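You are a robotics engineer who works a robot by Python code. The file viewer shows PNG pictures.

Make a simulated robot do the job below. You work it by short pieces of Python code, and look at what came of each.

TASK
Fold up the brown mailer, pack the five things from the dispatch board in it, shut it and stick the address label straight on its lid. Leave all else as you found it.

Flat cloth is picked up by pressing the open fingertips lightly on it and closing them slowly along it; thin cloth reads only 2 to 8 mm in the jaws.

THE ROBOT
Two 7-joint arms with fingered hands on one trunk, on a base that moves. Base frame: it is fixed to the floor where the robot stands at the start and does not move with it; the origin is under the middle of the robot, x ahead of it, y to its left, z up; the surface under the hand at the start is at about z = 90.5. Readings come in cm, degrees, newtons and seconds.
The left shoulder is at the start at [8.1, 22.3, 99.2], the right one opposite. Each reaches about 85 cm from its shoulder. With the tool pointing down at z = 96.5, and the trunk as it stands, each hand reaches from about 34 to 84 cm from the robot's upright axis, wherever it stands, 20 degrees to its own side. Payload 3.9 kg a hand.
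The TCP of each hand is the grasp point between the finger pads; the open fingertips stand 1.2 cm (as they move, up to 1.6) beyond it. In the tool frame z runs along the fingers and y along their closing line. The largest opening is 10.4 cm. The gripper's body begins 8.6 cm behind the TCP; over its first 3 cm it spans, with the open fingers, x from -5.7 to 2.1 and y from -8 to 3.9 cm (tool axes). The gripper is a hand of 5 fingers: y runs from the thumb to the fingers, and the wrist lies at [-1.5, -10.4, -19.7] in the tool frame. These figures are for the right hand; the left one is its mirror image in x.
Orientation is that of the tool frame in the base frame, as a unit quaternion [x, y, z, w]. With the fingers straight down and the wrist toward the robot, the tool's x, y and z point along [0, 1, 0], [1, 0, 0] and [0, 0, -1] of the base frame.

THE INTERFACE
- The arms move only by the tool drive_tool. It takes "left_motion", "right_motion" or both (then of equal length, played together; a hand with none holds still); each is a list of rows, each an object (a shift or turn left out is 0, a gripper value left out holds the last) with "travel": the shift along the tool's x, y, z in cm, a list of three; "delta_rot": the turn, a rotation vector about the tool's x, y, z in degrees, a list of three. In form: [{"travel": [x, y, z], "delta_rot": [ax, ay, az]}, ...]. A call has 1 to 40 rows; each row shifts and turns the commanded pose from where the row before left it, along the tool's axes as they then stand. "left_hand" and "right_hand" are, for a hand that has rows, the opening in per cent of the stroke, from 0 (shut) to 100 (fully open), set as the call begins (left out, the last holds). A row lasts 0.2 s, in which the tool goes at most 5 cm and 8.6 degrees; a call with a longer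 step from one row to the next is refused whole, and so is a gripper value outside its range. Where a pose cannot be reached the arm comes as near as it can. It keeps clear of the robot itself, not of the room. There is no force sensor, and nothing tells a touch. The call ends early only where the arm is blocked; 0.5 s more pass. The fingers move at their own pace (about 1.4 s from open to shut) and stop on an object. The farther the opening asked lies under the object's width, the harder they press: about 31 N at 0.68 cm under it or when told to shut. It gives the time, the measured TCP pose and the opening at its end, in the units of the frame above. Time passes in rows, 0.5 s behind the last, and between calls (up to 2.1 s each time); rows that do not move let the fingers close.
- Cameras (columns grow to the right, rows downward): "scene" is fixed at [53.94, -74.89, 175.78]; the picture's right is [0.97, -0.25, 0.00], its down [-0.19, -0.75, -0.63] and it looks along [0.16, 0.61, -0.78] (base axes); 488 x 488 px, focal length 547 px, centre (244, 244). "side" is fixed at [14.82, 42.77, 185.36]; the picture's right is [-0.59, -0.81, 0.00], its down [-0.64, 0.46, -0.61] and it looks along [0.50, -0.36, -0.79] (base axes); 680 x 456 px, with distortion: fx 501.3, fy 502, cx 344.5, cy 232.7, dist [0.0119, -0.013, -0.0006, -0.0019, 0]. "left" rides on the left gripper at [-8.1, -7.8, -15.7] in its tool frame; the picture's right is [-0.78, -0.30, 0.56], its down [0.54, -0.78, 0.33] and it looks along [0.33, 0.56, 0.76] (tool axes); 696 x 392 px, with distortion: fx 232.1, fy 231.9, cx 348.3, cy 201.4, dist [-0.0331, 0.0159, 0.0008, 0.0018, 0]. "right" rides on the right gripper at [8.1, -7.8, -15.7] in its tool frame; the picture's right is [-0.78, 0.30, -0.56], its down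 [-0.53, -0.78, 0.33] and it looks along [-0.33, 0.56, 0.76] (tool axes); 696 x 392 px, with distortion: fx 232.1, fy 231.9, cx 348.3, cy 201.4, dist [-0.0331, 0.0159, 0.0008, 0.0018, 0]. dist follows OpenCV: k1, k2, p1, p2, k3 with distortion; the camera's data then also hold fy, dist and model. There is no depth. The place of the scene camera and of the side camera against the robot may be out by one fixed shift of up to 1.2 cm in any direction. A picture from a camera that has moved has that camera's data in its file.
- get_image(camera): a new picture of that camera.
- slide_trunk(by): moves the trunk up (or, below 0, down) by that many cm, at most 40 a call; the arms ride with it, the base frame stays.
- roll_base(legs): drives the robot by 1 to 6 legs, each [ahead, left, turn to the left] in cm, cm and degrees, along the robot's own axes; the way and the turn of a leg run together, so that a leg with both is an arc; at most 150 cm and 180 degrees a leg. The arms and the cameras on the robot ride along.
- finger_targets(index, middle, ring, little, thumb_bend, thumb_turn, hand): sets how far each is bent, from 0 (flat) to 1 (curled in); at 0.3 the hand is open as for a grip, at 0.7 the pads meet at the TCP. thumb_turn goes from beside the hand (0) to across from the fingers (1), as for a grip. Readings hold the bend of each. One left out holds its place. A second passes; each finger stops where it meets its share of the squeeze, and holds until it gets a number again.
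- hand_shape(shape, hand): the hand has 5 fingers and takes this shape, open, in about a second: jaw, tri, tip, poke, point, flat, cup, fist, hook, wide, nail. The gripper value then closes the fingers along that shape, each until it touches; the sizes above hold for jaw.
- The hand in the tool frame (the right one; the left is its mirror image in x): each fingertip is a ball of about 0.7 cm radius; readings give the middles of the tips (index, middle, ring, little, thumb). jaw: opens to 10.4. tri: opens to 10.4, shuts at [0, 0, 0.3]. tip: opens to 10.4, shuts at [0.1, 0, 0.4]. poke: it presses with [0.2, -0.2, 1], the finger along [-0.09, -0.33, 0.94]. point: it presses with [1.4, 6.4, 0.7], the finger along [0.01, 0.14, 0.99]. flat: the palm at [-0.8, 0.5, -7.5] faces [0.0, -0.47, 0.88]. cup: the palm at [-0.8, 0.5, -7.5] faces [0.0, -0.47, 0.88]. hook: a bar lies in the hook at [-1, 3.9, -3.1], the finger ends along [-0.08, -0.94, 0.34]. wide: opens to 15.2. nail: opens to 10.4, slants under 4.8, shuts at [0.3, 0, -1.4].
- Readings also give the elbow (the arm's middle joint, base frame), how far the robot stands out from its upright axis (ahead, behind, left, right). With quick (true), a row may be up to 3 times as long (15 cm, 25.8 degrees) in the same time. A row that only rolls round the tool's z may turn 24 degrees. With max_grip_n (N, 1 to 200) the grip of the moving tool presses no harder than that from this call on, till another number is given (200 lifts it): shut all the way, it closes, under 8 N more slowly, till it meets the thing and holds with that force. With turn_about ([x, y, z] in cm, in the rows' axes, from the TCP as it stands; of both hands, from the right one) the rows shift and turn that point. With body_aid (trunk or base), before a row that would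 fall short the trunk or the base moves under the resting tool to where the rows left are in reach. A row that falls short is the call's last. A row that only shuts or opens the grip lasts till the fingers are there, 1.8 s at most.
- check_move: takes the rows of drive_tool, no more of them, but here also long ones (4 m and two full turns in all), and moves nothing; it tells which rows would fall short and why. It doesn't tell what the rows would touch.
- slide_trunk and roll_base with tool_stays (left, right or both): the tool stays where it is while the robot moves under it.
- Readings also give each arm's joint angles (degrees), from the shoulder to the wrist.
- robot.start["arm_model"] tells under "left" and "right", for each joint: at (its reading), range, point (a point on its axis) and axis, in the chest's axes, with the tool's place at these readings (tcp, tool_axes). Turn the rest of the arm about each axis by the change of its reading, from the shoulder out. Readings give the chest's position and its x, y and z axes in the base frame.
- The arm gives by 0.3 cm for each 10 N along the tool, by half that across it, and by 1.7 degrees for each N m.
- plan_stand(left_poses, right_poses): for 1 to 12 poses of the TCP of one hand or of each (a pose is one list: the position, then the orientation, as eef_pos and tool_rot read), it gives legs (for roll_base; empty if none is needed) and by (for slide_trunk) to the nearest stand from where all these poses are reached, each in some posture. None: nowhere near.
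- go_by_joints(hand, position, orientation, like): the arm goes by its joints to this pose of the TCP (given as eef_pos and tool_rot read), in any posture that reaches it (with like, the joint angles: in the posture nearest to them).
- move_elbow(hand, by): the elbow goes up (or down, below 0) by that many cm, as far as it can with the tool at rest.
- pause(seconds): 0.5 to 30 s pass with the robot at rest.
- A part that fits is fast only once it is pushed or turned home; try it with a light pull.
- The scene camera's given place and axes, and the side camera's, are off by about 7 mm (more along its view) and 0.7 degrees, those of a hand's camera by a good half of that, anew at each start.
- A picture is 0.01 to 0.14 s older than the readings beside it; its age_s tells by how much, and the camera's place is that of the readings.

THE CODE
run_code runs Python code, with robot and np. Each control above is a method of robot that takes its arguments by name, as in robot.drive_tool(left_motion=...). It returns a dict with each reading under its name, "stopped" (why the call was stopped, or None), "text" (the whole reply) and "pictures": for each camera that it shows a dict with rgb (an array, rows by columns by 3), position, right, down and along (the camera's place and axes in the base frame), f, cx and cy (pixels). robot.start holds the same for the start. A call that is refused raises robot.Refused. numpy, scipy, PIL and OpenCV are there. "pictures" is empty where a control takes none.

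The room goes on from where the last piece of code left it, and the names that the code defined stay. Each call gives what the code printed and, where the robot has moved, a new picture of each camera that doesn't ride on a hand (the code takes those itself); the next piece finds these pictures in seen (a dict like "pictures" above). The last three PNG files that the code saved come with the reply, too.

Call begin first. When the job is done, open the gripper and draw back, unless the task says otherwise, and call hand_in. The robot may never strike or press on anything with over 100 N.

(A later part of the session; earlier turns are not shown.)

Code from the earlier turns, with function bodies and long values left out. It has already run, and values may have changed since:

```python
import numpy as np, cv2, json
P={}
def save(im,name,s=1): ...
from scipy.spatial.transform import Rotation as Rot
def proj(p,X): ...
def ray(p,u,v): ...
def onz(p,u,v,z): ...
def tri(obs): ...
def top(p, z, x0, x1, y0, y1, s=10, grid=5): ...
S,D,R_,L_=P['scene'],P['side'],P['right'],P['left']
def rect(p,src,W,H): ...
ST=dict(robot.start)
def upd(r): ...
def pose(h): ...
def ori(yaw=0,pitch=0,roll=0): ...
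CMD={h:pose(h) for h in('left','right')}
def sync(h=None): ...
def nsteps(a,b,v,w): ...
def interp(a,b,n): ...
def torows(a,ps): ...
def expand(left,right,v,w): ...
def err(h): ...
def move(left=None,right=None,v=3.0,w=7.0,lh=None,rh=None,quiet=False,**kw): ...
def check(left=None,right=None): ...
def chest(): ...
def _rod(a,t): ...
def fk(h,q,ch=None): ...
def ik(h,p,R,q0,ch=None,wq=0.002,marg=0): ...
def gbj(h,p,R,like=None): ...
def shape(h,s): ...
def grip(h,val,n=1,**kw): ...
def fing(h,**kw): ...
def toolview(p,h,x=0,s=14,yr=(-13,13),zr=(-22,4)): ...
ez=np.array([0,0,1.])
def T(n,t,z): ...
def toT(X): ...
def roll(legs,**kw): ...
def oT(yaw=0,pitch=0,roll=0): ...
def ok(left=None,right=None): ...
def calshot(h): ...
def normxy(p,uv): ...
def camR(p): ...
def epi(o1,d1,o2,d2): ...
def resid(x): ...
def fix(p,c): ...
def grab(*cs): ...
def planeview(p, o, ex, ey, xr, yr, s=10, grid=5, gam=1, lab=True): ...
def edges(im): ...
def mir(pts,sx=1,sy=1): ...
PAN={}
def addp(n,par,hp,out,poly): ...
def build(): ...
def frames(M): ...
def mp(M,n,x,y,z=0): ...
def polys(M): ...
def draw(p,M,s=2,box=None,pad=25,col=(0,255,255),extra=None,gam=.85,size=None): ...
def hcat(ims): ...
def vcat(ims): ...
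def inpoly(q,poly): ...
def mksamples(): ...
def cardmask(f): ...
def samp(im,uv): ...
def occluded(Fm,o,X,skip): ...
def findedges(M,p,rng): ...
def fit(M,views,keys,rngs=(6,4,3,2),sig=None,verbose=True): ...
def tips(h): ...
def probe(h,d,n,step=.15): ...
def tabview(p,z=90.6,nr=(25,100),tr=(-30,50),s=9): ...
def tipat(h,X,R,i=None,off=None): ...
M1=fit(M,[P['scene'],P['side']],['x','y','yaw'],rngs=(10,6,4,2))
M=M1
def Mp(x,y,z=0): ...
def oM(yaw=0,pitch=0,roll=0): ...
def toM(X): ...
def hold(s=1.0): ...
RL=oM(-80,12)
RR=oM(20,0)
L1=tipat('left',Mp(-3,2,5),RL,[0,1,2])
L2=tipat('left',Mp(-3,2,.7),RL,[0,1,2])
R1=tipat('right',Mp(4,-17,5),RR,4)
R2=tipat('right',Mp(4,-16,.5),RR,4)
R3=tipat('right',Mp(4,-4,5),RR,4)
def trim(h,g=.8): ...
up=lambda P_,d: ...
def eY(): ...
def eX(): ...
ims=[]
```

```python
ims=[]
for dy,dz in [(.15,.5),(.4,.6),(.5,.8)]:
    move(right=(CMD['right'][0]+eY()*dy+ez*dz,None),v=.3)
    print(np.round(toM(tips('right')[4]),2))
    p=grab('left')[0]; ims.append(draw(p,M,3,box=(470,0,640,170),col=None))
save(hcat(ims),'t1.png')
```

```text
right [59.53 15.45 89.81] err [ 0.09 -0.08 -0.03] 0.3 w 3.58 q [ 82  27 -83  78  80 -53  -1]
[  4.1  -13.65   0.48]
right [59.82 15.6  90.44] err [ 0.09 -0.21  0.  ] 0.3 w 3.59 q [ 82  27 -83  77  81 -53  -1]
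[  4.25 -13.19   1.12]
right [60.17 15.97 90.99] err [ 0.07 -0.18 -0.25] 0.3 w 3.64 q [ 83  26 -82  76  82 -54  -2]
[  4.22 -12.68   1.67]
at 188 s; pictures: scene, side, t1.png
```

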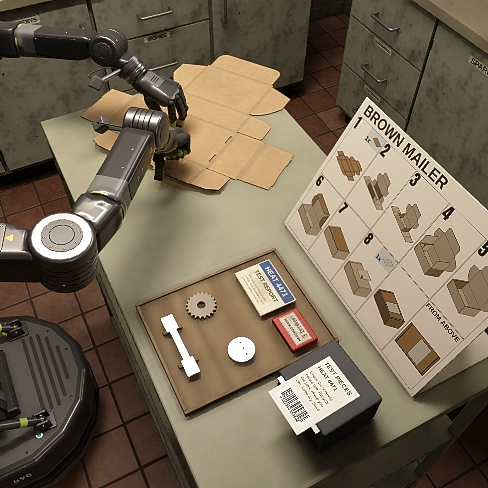

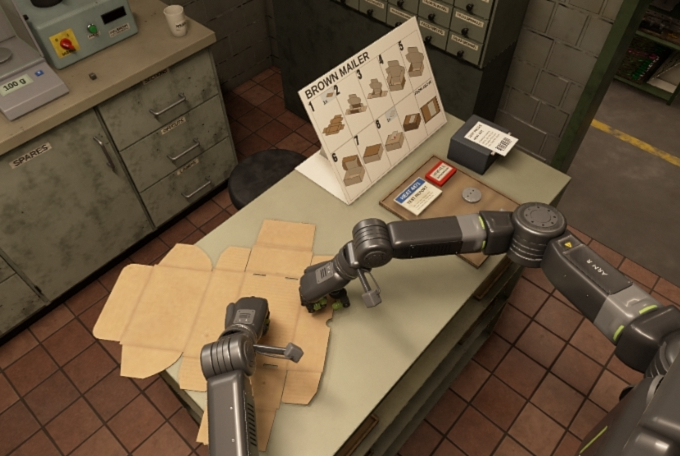

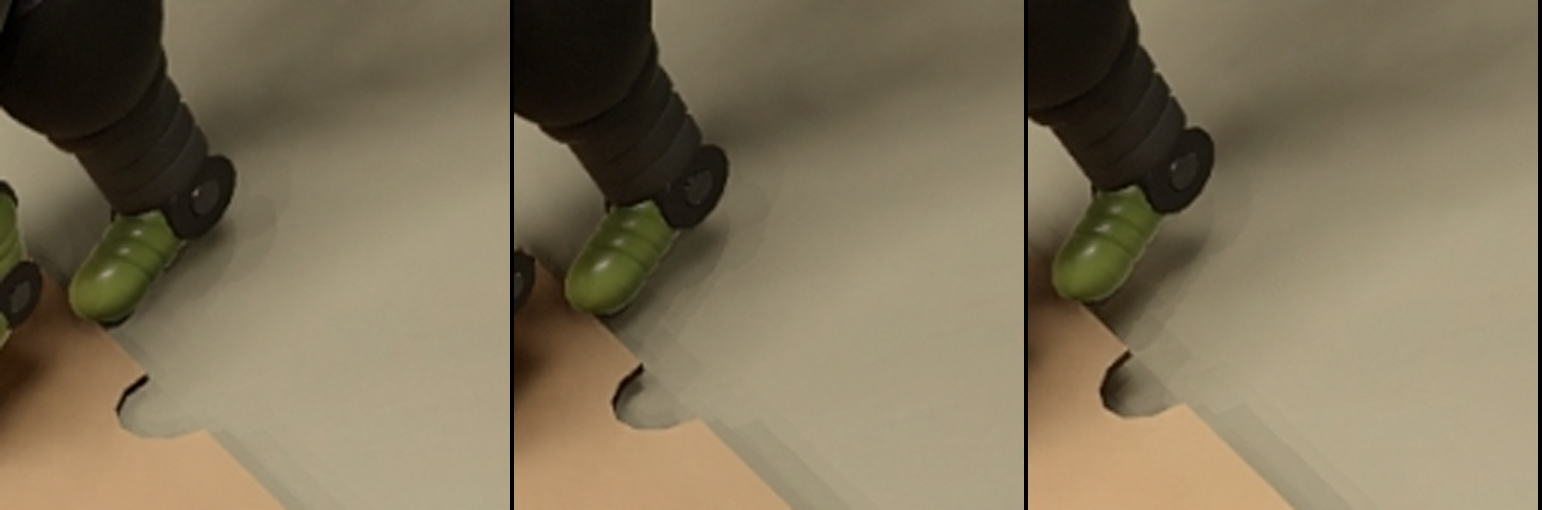

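```python
V=grab('scene','side','left','right')
M['yaw']+=10;M['F']=9;M['y']+=0.5
M=fit(M,V,['x','y','yaw','F'],rngs=(12,8,5,3,2))
M=fit(M,V,['x','y','yaw','F','FL','FR','SR','B','rx','ry'],rngs=(3,2))
print(np.round(toM(tips('right')[4]),2),np.round(toM(tips('left')[1]),2))
save(hcat([draw(P[c],M,size=450) for c in('scene','left','right')]),'t1.png')
```

```text
fit 865 0.33 {'x': 66.13, 'y': 26.38, 'yaw': 46.4, 'F': 8.7}
fit 876 0.26 {'x': 66.09, 'y': 26.42, 'yaw': 46.3, 'F': 10.0, 'FL': 0.9, 'FR': -0.9, 'SR': 0.0, 'B': -0.3, 'rx': 0.2, 'ry': -0.1}
[  3.75 -14.6    1.72] [-2.7   0.68  0.71]
at 190 s; pictures: t1.png
```

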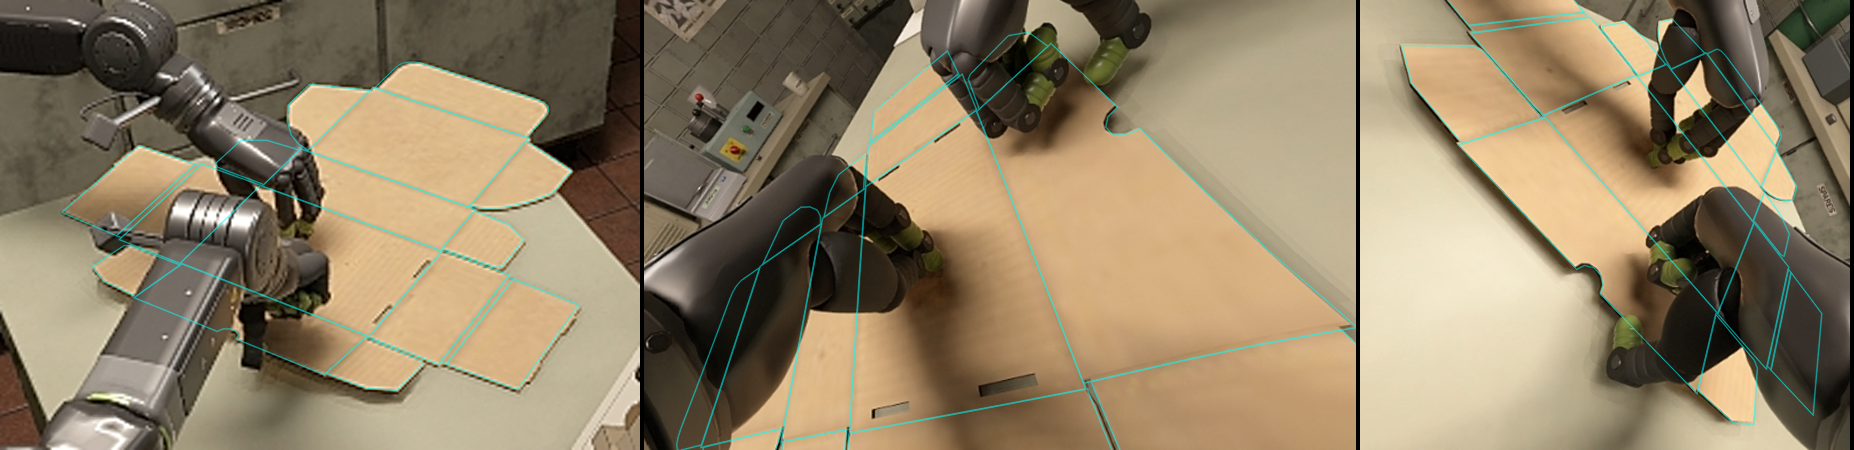

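```python
M['rx']=M['ry']=0
for k in('FL','FR','SR','B'):M[k]=0
move(left=up(CMD['left'],-.15),quiet=True)
R=CMD['right'][1]
X=Rot.from_rotvec(-eX()*np.radians(1))
def arcF(a,r,x=3.75): return Mp(x,-6.9-r*np.cos(np.radians(a)),r*np.sin(np.radians(a)))
ims=[]
for a in (22,32,42,52):
    Ra=Rot.from_rotvec(-eX()*np.radians((a-12)*.35))*R
    move(right=tipat('right',arcF(a,7.72),Ra,4),v=.4,w=1.5)
    p=grab('left')[0]; M['F']=a-3; M=fit(M,[p]+grab('right'),['x','y','yaw','F'],rngs=(8,5,3)); ims.append(draw(p,M,2,box=(430,0,696,220)))
save(hcat(ims[1:]),'t1.png')
```

```text
right [60.7  16.21 92.06] err [ 0.22 -0.09  0.02] 0.2 w 3.64 q [ 85  23 -82  71  84 -58  -4]
fit 262 0.38 {'x': 66.29, 'y': 26.73, 'yaw': 46.9, 'F': 18.2}
right [61.52 16.66 92.99] err [ 0.17 -0.12 -0.12] 0.2 w 3.65 q [ 86  19 -81  64  87 -63  -7]
fit 298 0.45 {'x': 66.45, 'y': 27.02, 'yaw': 48.3, 'F': 26.6}
right [62.65 17.36 94.09] err [ 0.38 -0.08  0.08] 0.3 w 3.64 q [ 88  14 -81  54  89 -68 -11]
fit 307 0.31 {'x': 66.68, 'y': 27.11, 'yaw': 49.4, 'F': 39.4}
right [63.48 18.16 94.85] err [ 0.18 -0.16  0.12] 0.3 w 3.64 q [ 90   7 -81  42  91 -72 -16]
fit 309 0.36 {'x': 66.85, 'y': 27.33, 'yaw': 50.6, 'F': 49.7}
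at 198 s; pictures: scene, side, t1.png
```

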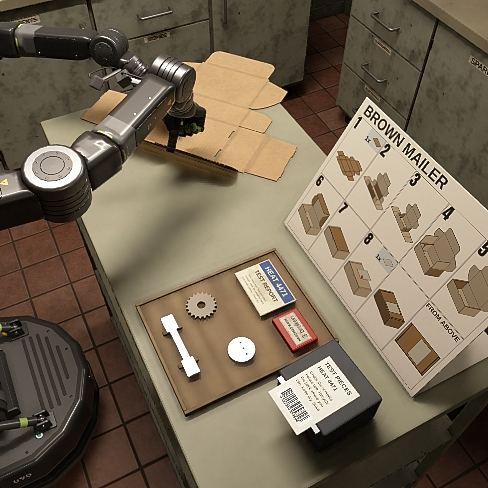

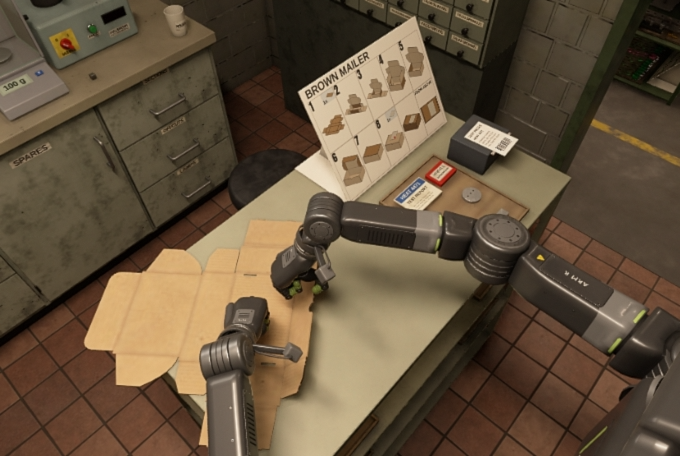

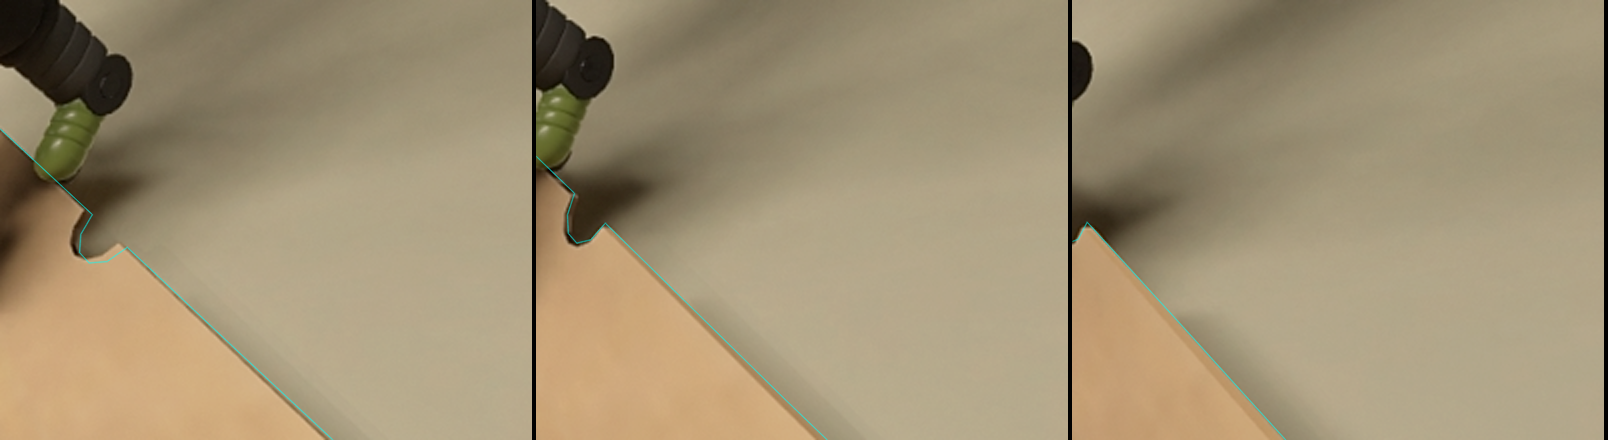

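```python
move(right=tipat('right',arcF(40,10.5),R,4),v=.6,w=3)
move(right=tipat('right',arcF(30,14),R,4),v=1.5,w=3)
V=grab('scene','side','left','right')
def scan(M,views,key,vals,rng=2):
    sc=[]
    for a in vals:
        MM=dict(M);MM[key]=a;s=0
        for p in views:
            Fm=frames(MM)
            for n,lp,u,nn,w in findedges(MM,p,rng):
                d=((proj(p,lp@Fm[n][0].T+Fm[n][1])-u)*nn).sum(1); s+=(w*np.exp(-.5*(d/1.5)**2)).sum()
        sc.append(s)
    M=dict(M);M[key]=float(vals[int(np.argmax(sc))]);return M
M=scan(M,V,'F',np.arange(0,55,4))
M=fit(M,V,['x','y','yaw','F'],rngs=(5,3,2))
def show(cs=('scene','side','left','right'),size=420,name='t1.png',**kw):
    ims=[draw(P[c],M,size=size,**kw) for c in cs]
    save(hcat(ims) if len(ims)<=2 else vcat([hcat(ims[:2]),hcat(ims[2:])]),name)
show(('scene','right'))
```

```text
right [62.04 16.3  96.22] err [0.14 0.06 0.09] 0.2 w 3.5 q [ 87  24 -80  71  86 -58  -5]
right [59.37 12.89 96.39] err [ 0.26 -0.09  0.06] 0.2 w 3.5 q [ 88  32 -82  83  85 -58   0]
fit 864 0.4 {'x': 66.96, 'y': 27.34, 'yaw': 50.5, 'F': 22.8}
at 201 s; pictures: scene, side, t1.png
```

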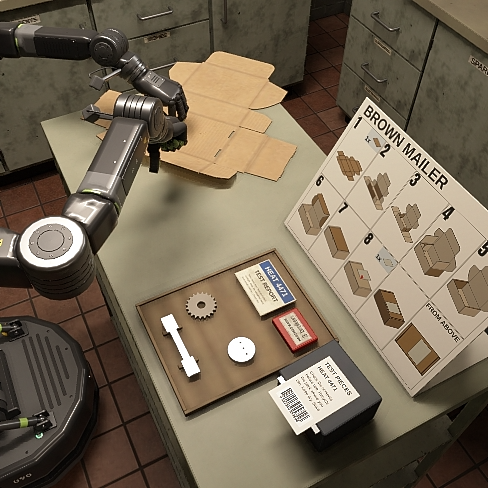

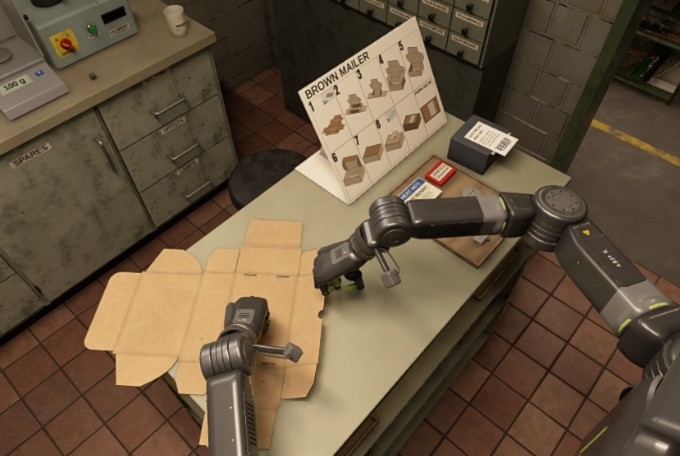

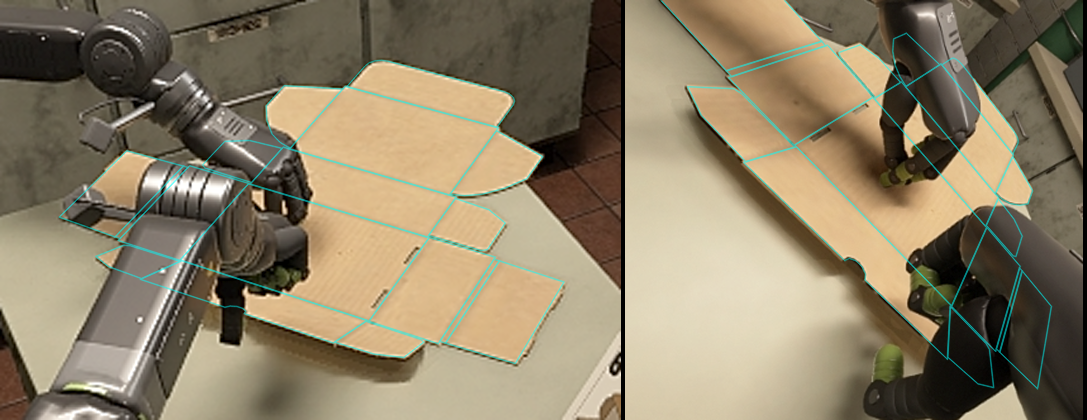

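```python
move(right=up(CMD['right'],8),left=up(CMD['left'],2),quiet=True)
shape('right','flat');hold(1.5)
print(ST['right_fingertips'])
RL=oM(-85,12)
move(left=tipat('left',Mp(-1,3.2,2.5),RL,[0,1,2]),quiet=True);trim('left',.5)
move(left=tipat('left',Mp(-1,3.2,.3),RL,[0,1,2]),v=1)
RR=oM(0,8)
def arcF(a,r,x=0,off=0):
    a=np.radians(a); return Mp(x,-6.9-r*np.cos(a)-off*np.sin(a),r*np.sin(a)-off*np.cos(a))
path=[tipat('right',Mp(1.5,-18,6),RR,1),tipat('right',Mp(1.5,-16,1.0),RR,1),tipat('right',Mp(1.5,-13,1.0),RR,1)]+[tipat('right',arcF(a,5.8,1.5,.9),RR,1) for a in(30,45,60,75,90)]
print(ok(right=path))
move(right=path[0]);trim('right',.5)
print(np.round(toM(tips('right')),1))
```

```text
[[1.19, 9.59, -2.37], [-1.13, 10.7, -1.94], [-3.24, 9.83, -2.41], [-5.39, 7.53, -3.52], [3.99, 5.69, -4.65]]
left [67.64 29.7  91.88] err [ 0.12 -0.05  0.68] 0.6 w 0.0 q [ 79  21 -74  51  93 -44 -27]
True
right [49.33  5.23 93.62] err [ 0.1  -0.01  0.23] 0.3 w 0.01 q [ 81  56 -83 121  59 -52  35]
[[ -0.7 -19.1   6.5]
 [  1.6 -18.    6.2]
 [  3.7 -18.9   6.6]
 [  5.9 -21.3   7.3]
 [ -3.5 -23.3   8.2]]
at 208 s; pictures: scene, side
```

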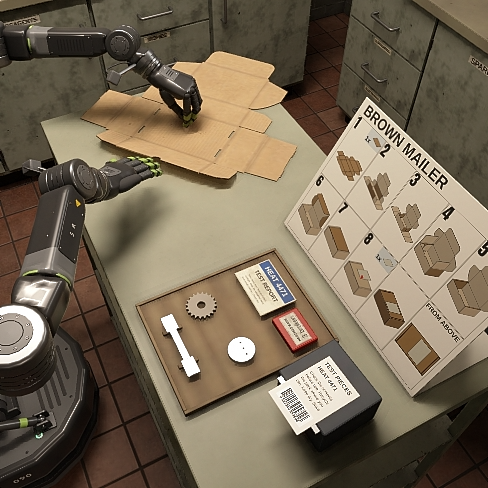

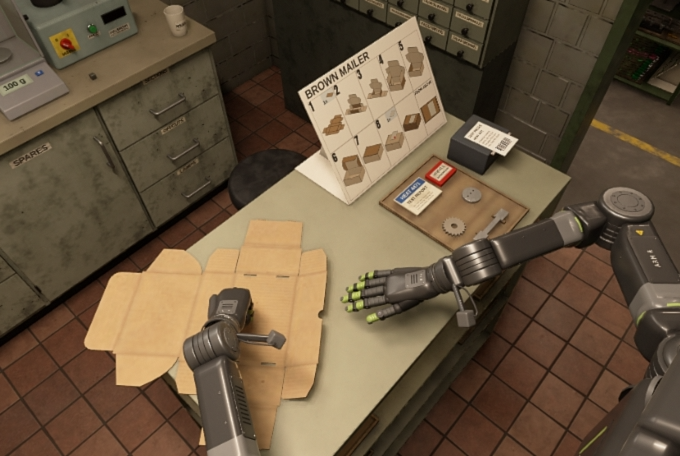

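```python
move(right=path[1:],v=1)
def look(keys,cs=('scene','side','left','right'),rngs=(8,5,3,2),scans=None):
    global M
    V=grab(*cs)
    for k,vals in (scans or {}).items(): M=scan(M,V,k,vals)
    M=fit(M,V,keys,rngs=rngs)
B3=['x','y','yaw']
M['F']=90;look(B3+['F'])
move(right=[tipat('right',arcF(a,5.8,1.5,.9),RR,1) for a in(100,108,116)],v=.6)
M['F']=116;look(B3+['F'])
show(('scene','left'),name='t2.png')
move(right=[tipat('right',arcF(a,5.8,1.5,.9),RR,1) for a in(100,85,70)]+[tipat('right',Mp(1.5,-15,6),RR,1)],v=1)
look(B3+['F','FL','FR'],scans={'F':np.arange(50,115,4)})
show(('scene','right'))
```

```text
right [55.88 13.08 92.96] err [ 0.16 -0.03 -0.23] 0.4 w 0.01 q [ 82  39 -84 101  60 -51  32]
fit 983 0.49 {'x': 67.05, 'y': 27.28, 'yaw': 51.1, 'F': 91.1}
right [57.6  14.97 92.88] err [ 0.06 -0.1   0.14] 0.4 w 0.01 q [ 82  35 -84  95  60 -49  29]
fit 951 0.45 {'x': 67.05, 'y': 27.4, 'yaw': 51.0, 'F': 115.1}
right [51.47  7.57 93.16] err [ 0.09  0.12 -0.13] 0.3 w 0.01 q [ 81  51 -84 115  58 -51  35]
fit 941 0.43 {'x': 67.16, 'y': 27.51, 'yaw': 50.9, 'F': 73.0, 'FL': -3.6, 'FR': 0.7}
at 217 s; pictures: scene, side, t2.png, t1.png
```

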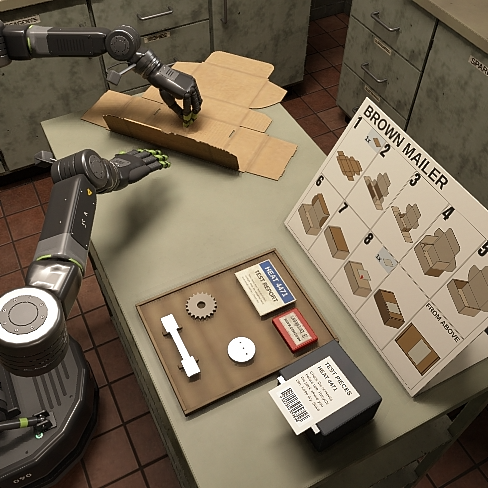

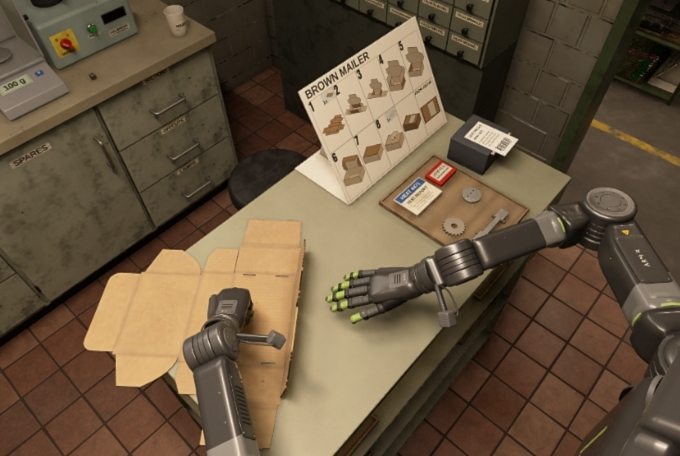

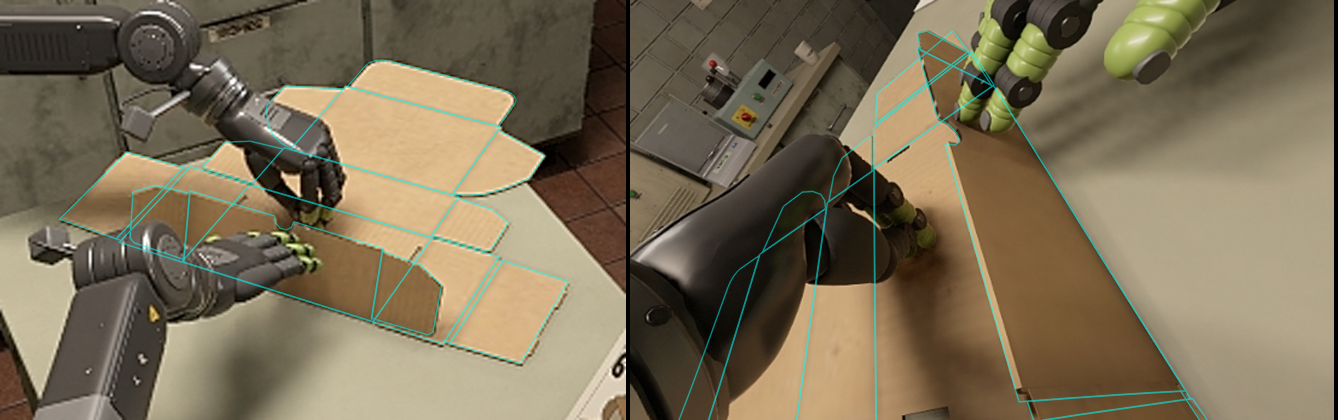

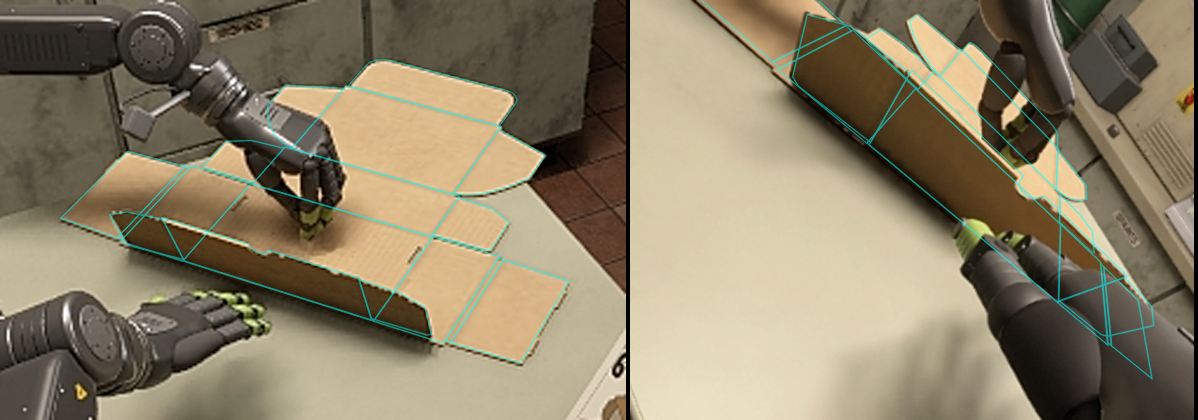

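```python
M['FL']=M['FR']=0
RR=oM(0,8)
move(right=[tipat('right',arcF(a,5.8,1.5,.9),RR,1) for a in(70,90,105,116)],v=1.2,quiet=True)
move(right=[tipat('right',arcF(a,5.8,1.5,.9),RR,1) for a in(124,131,137)],v=.6)
M['F']=137;look(B3+['F'])
move(right=[tipat('right',arcF(a,5.8,1.5,.9),RR,1) for a in(120,100,85)]+[tipat('right',Mp(1.5,-15,7),RR,1)],v=1)
look(B3+['F'],scans={'F':np.arange(70,115,4)})
hold(5);look(B3+['F'])
show(('scene','right'))
```

```text
right [59.29 16.83 92.39] err [ 0.23 -0.12  0.05] 0.3 w 0.01 q [ 82  30 -84  89  62 -48  27]
fit 941 0.39 {'x': 67.06, 'y': 27.28, 'yaw': 51.1, 'F': 133.9}
right [51.31  7.36 94.11] err [-0.03  0.11 -0.02] 0.2 w 0.01 q [ 82  51 -83 116  60 -52  33]
fit 991 0.4 {'x': 67.16, 'y': 27.45, 'yaw': 51.0, 'F': 69.9}
fit 992 0.4 {'x': 67.15, 'y': 27.44, 'yaw': 51.0, 'F': 70.0}
at 229 s; pictures: scene, side, t1.png
```

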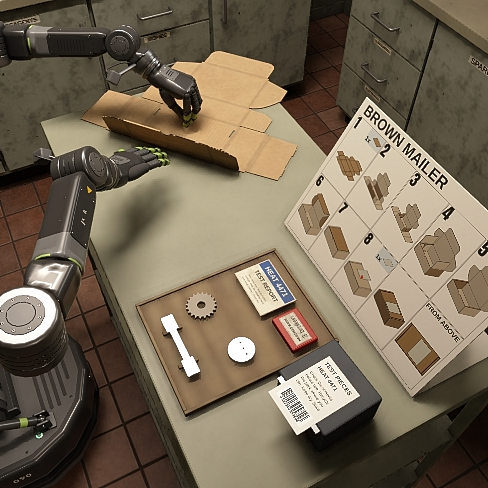

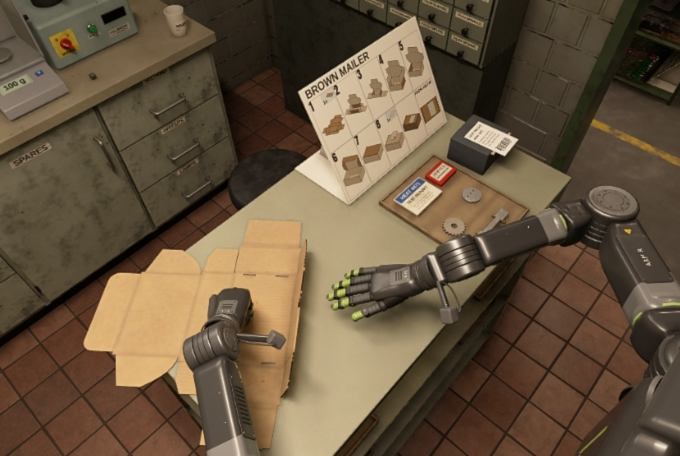

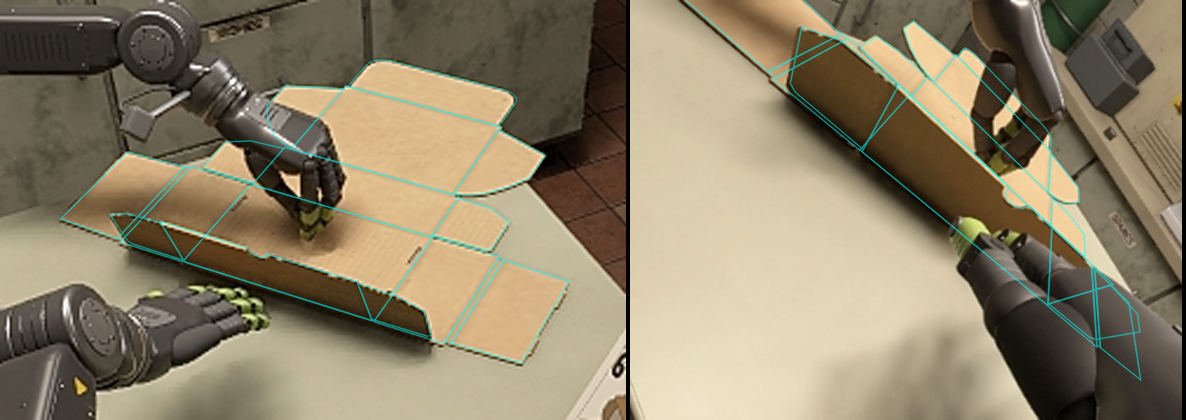

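```python
move(left=up(CMD['left'],12),right=up(CMD['right'],10),quiet=True)
move(left=(T(52,45,116),oT(10,10)))
shape('right','tri');grip('right',50);hold(1)
print(ST['right_fingertips'])
print('cabinet foot',[np.round(toT(onz(S,u/3,v/3,10)),0) for u,v in[(20,520),(150,478),(640,215)]])
move(left=(T(45,48,118),oT(50,20)))
save(grab('left')[0]['rgb'],'t1.png',1.3)
```

```text
left [ 40.86  55.08 116.04] err [-0.26 -0.04  0.04] 0.5 w 0.0 q [107  73 -73 109  70 -84  44]
[[0.87, 3.27, 0.36], [-0.9, 3.24, 0.41], [-2.48, -0.73, -5.45], [-3.7, -0.75, -6.24], [-0.07, -3.42, 0.31]]
cabinet foot [array([ 23., 117.,  10.]), array([ 42., 117.,  10.]), array([135., 146.,  10.])]
left [ 33.51  56.33 117.96] err [-0.13 -0.21 -0.04] 0.4 w 0.0 q [ 123   70  -88  124   55 -115   84]
at 241 s; pictures: scene, side, t1.png
```

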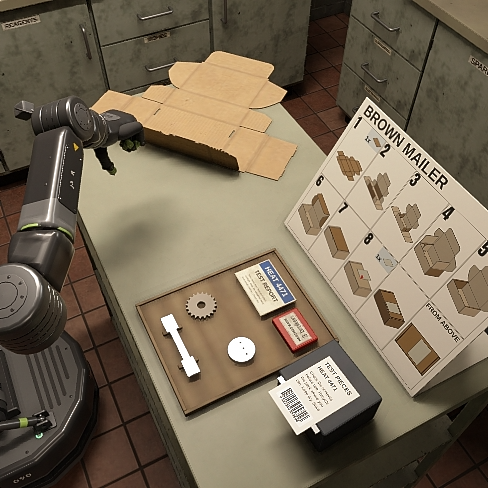

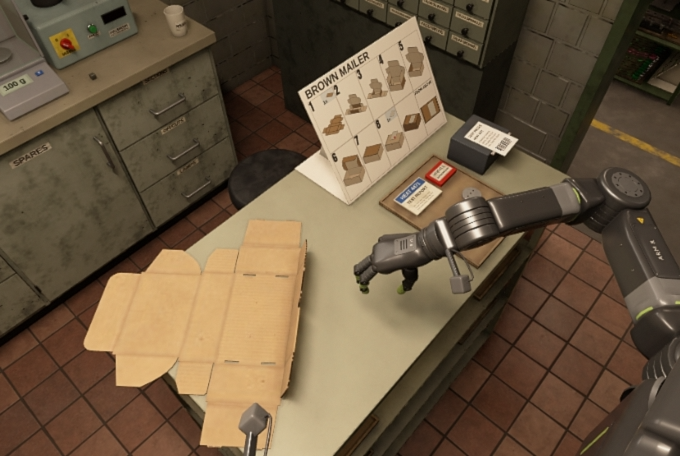

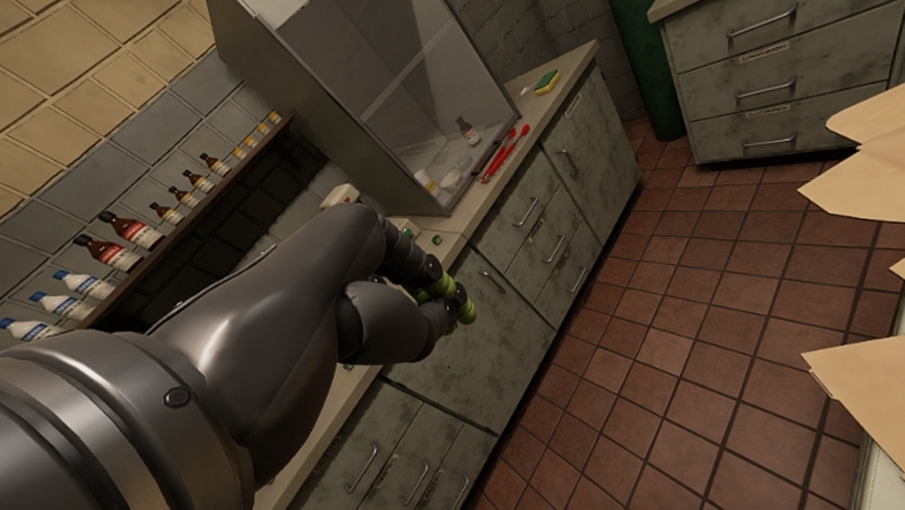

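```python
move(left=(T(50,50,116),oT(-10,15)),quiet=True)
roll([[-1,12,0]])
look(B3+['F'],cs=('scene','side'))
def Fp(x,r,off=0): return mp(M,'F',x,-6.9-r,off)
RG=oM(0,90-M['F'])
G0=(Fp(3.5,12),RG);G1=(Fp(3.5,5.0,-.1),RG)
Mt=dict(M);Mt['x'],Mt['y']=T(53,24.3,0)[:2];Mt['yaw']=12.4
def carry(Pz,M0,M1):
    dR=Rot.from_euler('z',M1['yaw']-M0['yaw'],degrees=True)
    return (dR.apply(Pz[0]-[M0['x'],M0['y'],0])+[M1['x'],M1['y'],0],dR*Pz[1])
G2=carry(G1,M,Mt)
print(ok(right=[up(G0,3),G0,G1,G2]))
move(right=[up(G0,3),G0],quiet=True);trim('right')
move(right=G1,v=1.2)
grab('scene','right');show(('scene','right'))
```

```text
None [-1.78, 19.02, 12.6]
fit 664 0.28 {'x': 67.14, 'y': 27.43, 'yaw': 51.1, 'F': 69.7}
True
right [64.47 18.46 95.47] err [0.09 0.02 0.01] 0.2 w 5.1 q [ 79  42 -78  80  82 -34  -3]
at 249 s; pictures: scene, side, t1.png
```

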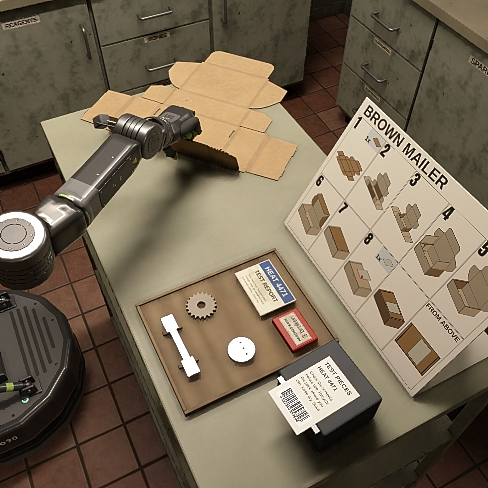

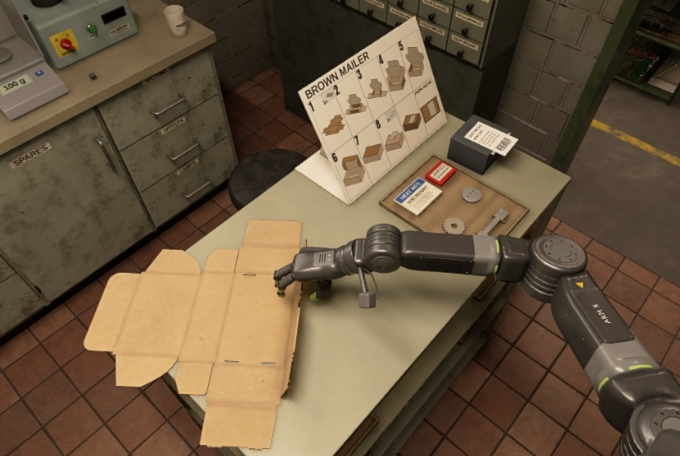

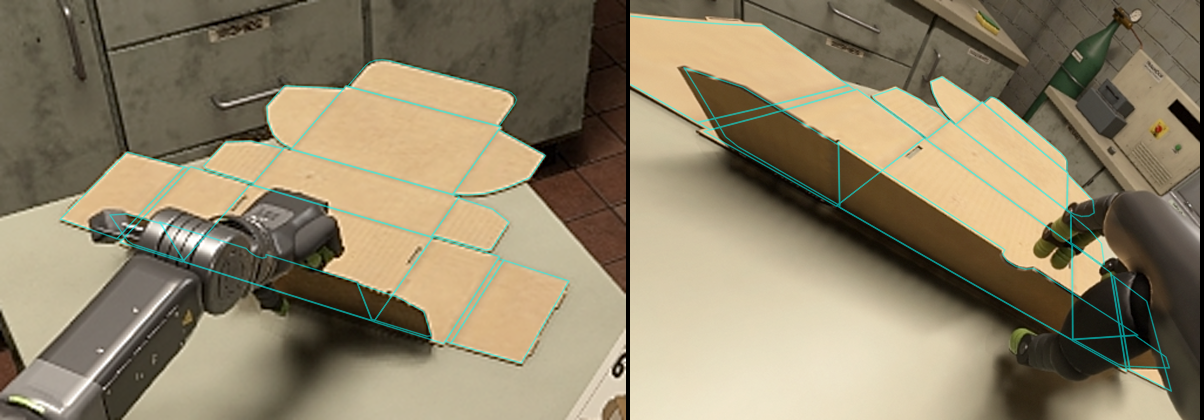

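```python
grip('right',0,2,max_grip_n=25);print(ST['right_width'],ST['right_fingertips'])
Mh=dict(M);Mh['x'],Mh['y']=T(59,17,0)[:2];Mh['yaw']=24
Gh=carry(G1,M,Mh)
move(right=[up(G1,.2),up(Gh,.2)],v=1.2,w=2)
M0=dict(M);M=dict(Mh);look(B3+['F'],cs=('scene','side','right'),rngs=(14,10,6,3,2));print(toT(Mp(0,0)),M['yaw']-12.4)
show(('scene','side'))
```

```text
0.0 [[1.23, 0.43, 0.37], [-0.59, 0.57, 0.23], [-2.53, -0.75, -5.86], [-3.59, -0.76, -6.48], [0.23, -0.7, 0.3]]
right [47.14 22.66 95.83] err [-0.28  0.13  0.17] 0.2 w 0.0 q [ 70  39 -76 125  21 -80  71]
fit 811 0.34 {'x': 53.5, 'y': 29.05, 'yaw': 23.1, 'F': 74.6}
[58.48759719 16.88283473 90.8       ] 10.71002092414455
at 256 s; pictures: scene, side, t1.png
```

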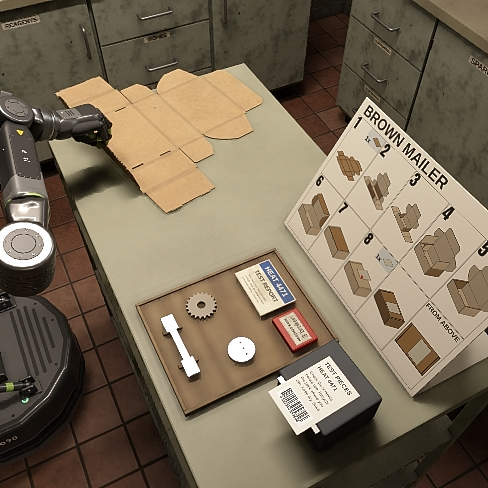

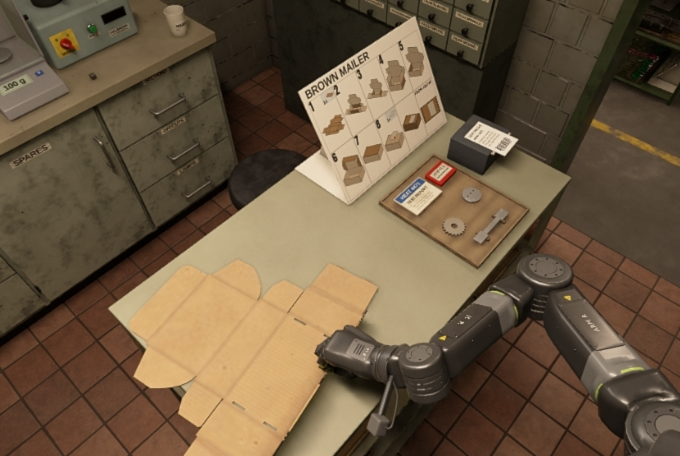

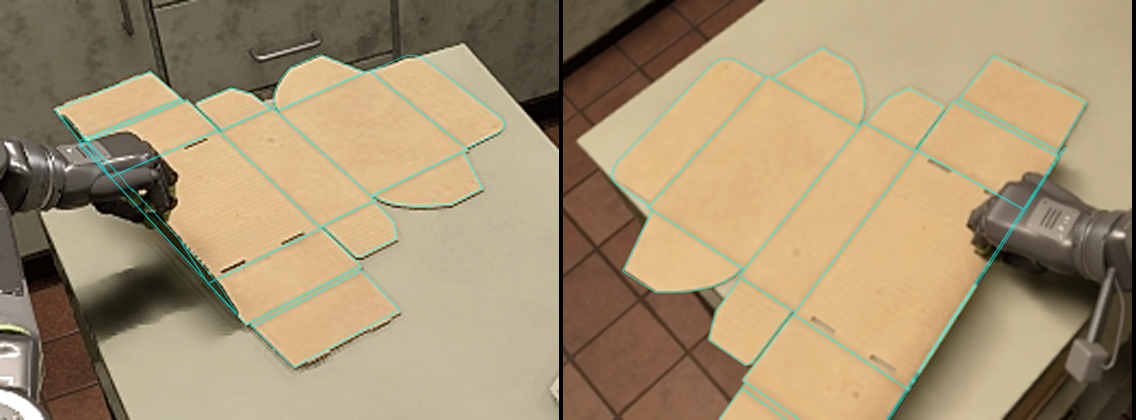

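```python
Mt=dict(M);Mt['x'],Mt['y']=T(55,25,0)[:2];Mt['yaw']=12.4
G2=carry(CMD['right'],M,Mt)
assert ok(right=G2)
move(right=G2,v=1,w=2)
move(right=up(G2,-.2),quiet=True)
grip('right',45,3)
move(right=(CMD['right'][0]+CMD['right'][1].apply([0,0,-8]),None),v=1.5)
M=dict(Mt);M['F']=70;look(B3+['F'],cs=('scene','side','right'),rngs=(10,6,3,2));print(toT(Mp(0,0)),M['yaw']-12.4)
look(['F','B','L','LL','SL','IL','BL'],cs=('scene','side','right'),rngs=(4,3,2))
save(hcat([tabview(P['scene'],nr=(35,100),tr=(-5,55)),tabview(P['side'],nr=(35,100),tr=(-5,55))]),'t1.png')
```

```text
right [40.98 31.06 95.65] err [-0.19  0.11 -0.01] 0.5 w 0.0 q [  70   15  -80  120   14 -106   84]
right [ 38.38  30.57 102.8 ] err [-0.09  0.26 -0.16] 0.5 w 4.63 q [  83   12  -78  125   28 -115   89]
fit 848 0.4 {'x': 48.45, 'y': 35.9, 'yaw': 10.5, 'F': 72.7}
[55.03142722 24.65567704 90.8       ] -1.8834767898681228
fit 850 0.35 {'F': 72.5, 'B': 0.7, 'L': -1.1, 'LL': 0.4, 'SL': -0.3, 'IL': 0.8, 'BL': 1.3}
at 263 s; pictures: scene, side, t1.png
```

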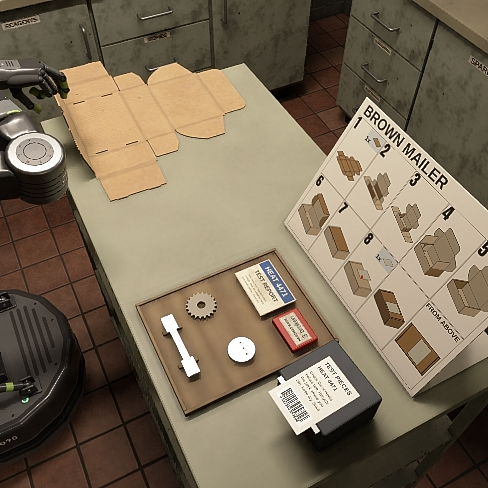

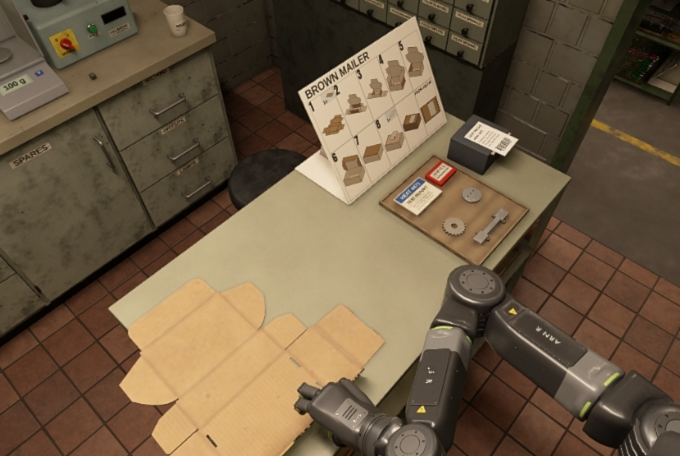

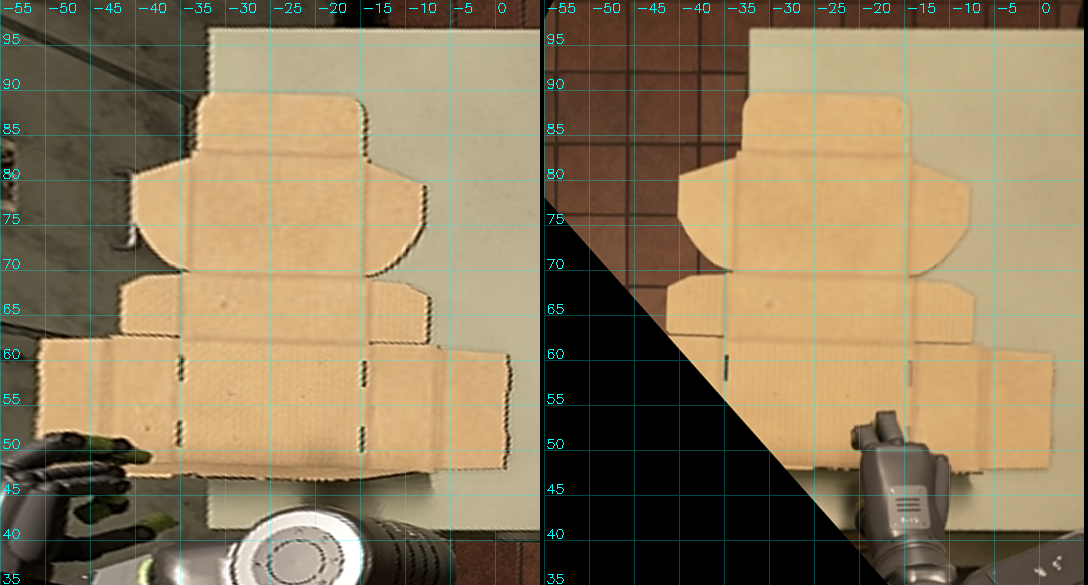

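```python
MCP=np.array([[.8,2.3,-8.7],[-1.1,2.6,-8.7],[-2.8,2.4,-9.0],[-4.4,2.0,-9.3],[0,-2.0,-10.8]])
FL_=[9.7,10.5,9.95,8.1,11.8]
def chain(i,tip):
    b=MCP[i];d=tip-b;D=np.linalg.norm(d);u=d/D;L=max(FL_[i],D+.01)
    ls=L*np.array([.48,.28,.24] if i<4 else [.40,.37,.23])
    if i<4: nb=np.cross(u,[1,0,0.])
    else: nb=np.cross(u,[-1,0,0.])+np.array([.5*np.clip(tip[0],0,2),0,0])
    nb-=u*(nb@u);nb/=np.linalg.norm(nb)
    lo,hi=0,1.9
    for _ in range(18):
        a=(lo+hi)/2;an=np.array([0,a,1.9*a]);e=np.array([(ls*np.cos(an)).sum(),(ls*np.sin(an)).sum()])
        if np.linalg.norm(e)>D: lo=a
        else: hi=a
    an=an-np.arctan2(e[1],e[0]);pts=[b]
    for l,t in zip(ls,an): pts.append(pts[-1]+l*(np.cos(t)*u-np.sin(t)*nb))
    pts[-1]=tip;return pts
FN=['idx','mid','ring','lit','thumb']
def handmodel(h,ft=None):
    ft=np.array(ft if ft is not None else ST[h+'_fingertips'],float)
    if h=='left': ft=ft*[-1,1,1]
    C=[];r=[];nm=[]
    def seg(a,b,ra,rb,n,name):
        for t in np.linspace(0,1,n): C.append(np.array(a)*(1-t)+np.array(b)*t);r.append(ra*(1-t)+rb*t);nm.append(name)
    for i in range(5):
        p=chain(i,ft[i]);rs=[1.1,.95,.85,.7] if i<4 else [1.6,1.4,.95,.7]
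        for k in range(3): seg(p[k],p[k+1],rs[k],rs[k+1],5,FN[i]+str(k))
        if i<4: seg([-1.5+(MCP[i][0]+1.8)*.55,-4.8,-12.8],MCP[i],1.9,1.2,6,'palm')
    seg([-1.5,-5.7,-13.5],[-1.5,-7.6,-16],2.8,3.8,3,'flange');seg([-1.5,-10.4,-19.7],[-1.5,-10.4,-19.7],5.2,5.2,1,'wrist')
    seg([8.6,-8.6,-16.8],[8.6,-8.6,-16.8],2.5,2.5,1,'cam');seg([8.6,-8.6,-16.8],[0,-8,-16.5],.7,.7,6,'stalk')
    C=np.array(C)
    if h=='left': C=C*[-1,1,1]
    return C,np.array(r),nm
def pdist(q,poly):
    a=poly[:,:2];b=np.roll(a,-1,0);d=b-a
    t=np.clip(((q[:,None,:2]-a)*d).sum(-1)/(d*d).sum(-1),0,1);e=np.linalg.norm(q[:,None,:2]-a-t[...,None]*d,axis=-1).min(1)
    e[inpoly(q,poly)]=0;return np.hypot(e,q[:,2]+.08)-.08
TAB=np.array([[41.1,32.1,0],[96.8,32.1,0],[96.8,-65,0],[41.1,-65,0]]);ZT=90.62
def clear(h,Pz,MM=None,ft=None,thr=.6,skip=()):
    C,r,nm=handmodel(h,ft);X=Pz[0]+Pz[1].apply(C);out={}
    for n,(R,t) in frames(MM or M).items():
        if n in skip: continue
        d=pdist((X-t)@R,PAN[n]['poly'])-r;i=d.argmin()
        if d[i]<thr: out[n]=(nm[i],round(float(d[i]),1))
    q=toT(X);q[:,2]=np.maximum(q[:,2]-ZT,0);d=pdist(q,TAB)-r;i=d.argmin()
    if d[i]<thr: out['table']=(nm[i],round(float(d[i]),1))
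    return out
def drawhand(p,h,im=None,s=2,Pz=None):
    C,r,nm=handmodel(h);Pz=Pz or pose(h);X=Pz[0]+Pz[1].apply(C)
    if im is None: im=cv2.resize(p['rgb'],None,fx=s,fy=s,interpolation=cv2.INTER_CUBIC)
    for x,rr in zip(X,r):
        z=(x-p['position'])@p['along']
        if z>5: cv2.circle(im,tuple(int(v) for v in proj(p,x)*s),int(rr*p['f']/z*s),(0,255,255),1)
    return im
for k in('B','L','LL','SL','IL','BL'):M[k]=0.
move(right=(T(50,8,110),oT(35,15)),left=(T(58,55,106),oT(-60,25)))
shape('right','jaw');grip('right',0,2,max_grip_n=12)
shape('left','point');fing('left',index=0.0);hold(1)
print(ST['left_fingertips'],ST['right_fingertips'])
grab('side','scene','left')
save(hcat([drawhand(P['side'],'right',s=3)[600:1200,900:1600],drawhand(P['scene'],'left',s=4)[0:600,0:700]]),'t1.png')
```

```text
left [ 44.95  66.11 105.94] err [ 0.11 -0.06 -0.06] 0.3 w 0.0 q [ 93  65 -84  67 143 -66 -68]
right [ 46.91  18.9  110.03] err [-0.21  0.35  0.03] 0.2 w 4.63 q [ 87  50 -62 119  69 -69  35]
[[-1.19, 9.56, -2.35], [0.99, -0.69, -5.63], [2.54, -0.91, -6.18], [3.68, -0.94, -6.6], [-1.77, 3.13, -2.56]] [[0.55, 0.36, 0.37], [-0.97, 0.24, 0.27], [-2.74, 0.3, 0.07], [-4.32, 0.6, -1.22], [-0.07, -0.25, 0.22]]
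at 273 s; pictures: scene, side, t1.png
```

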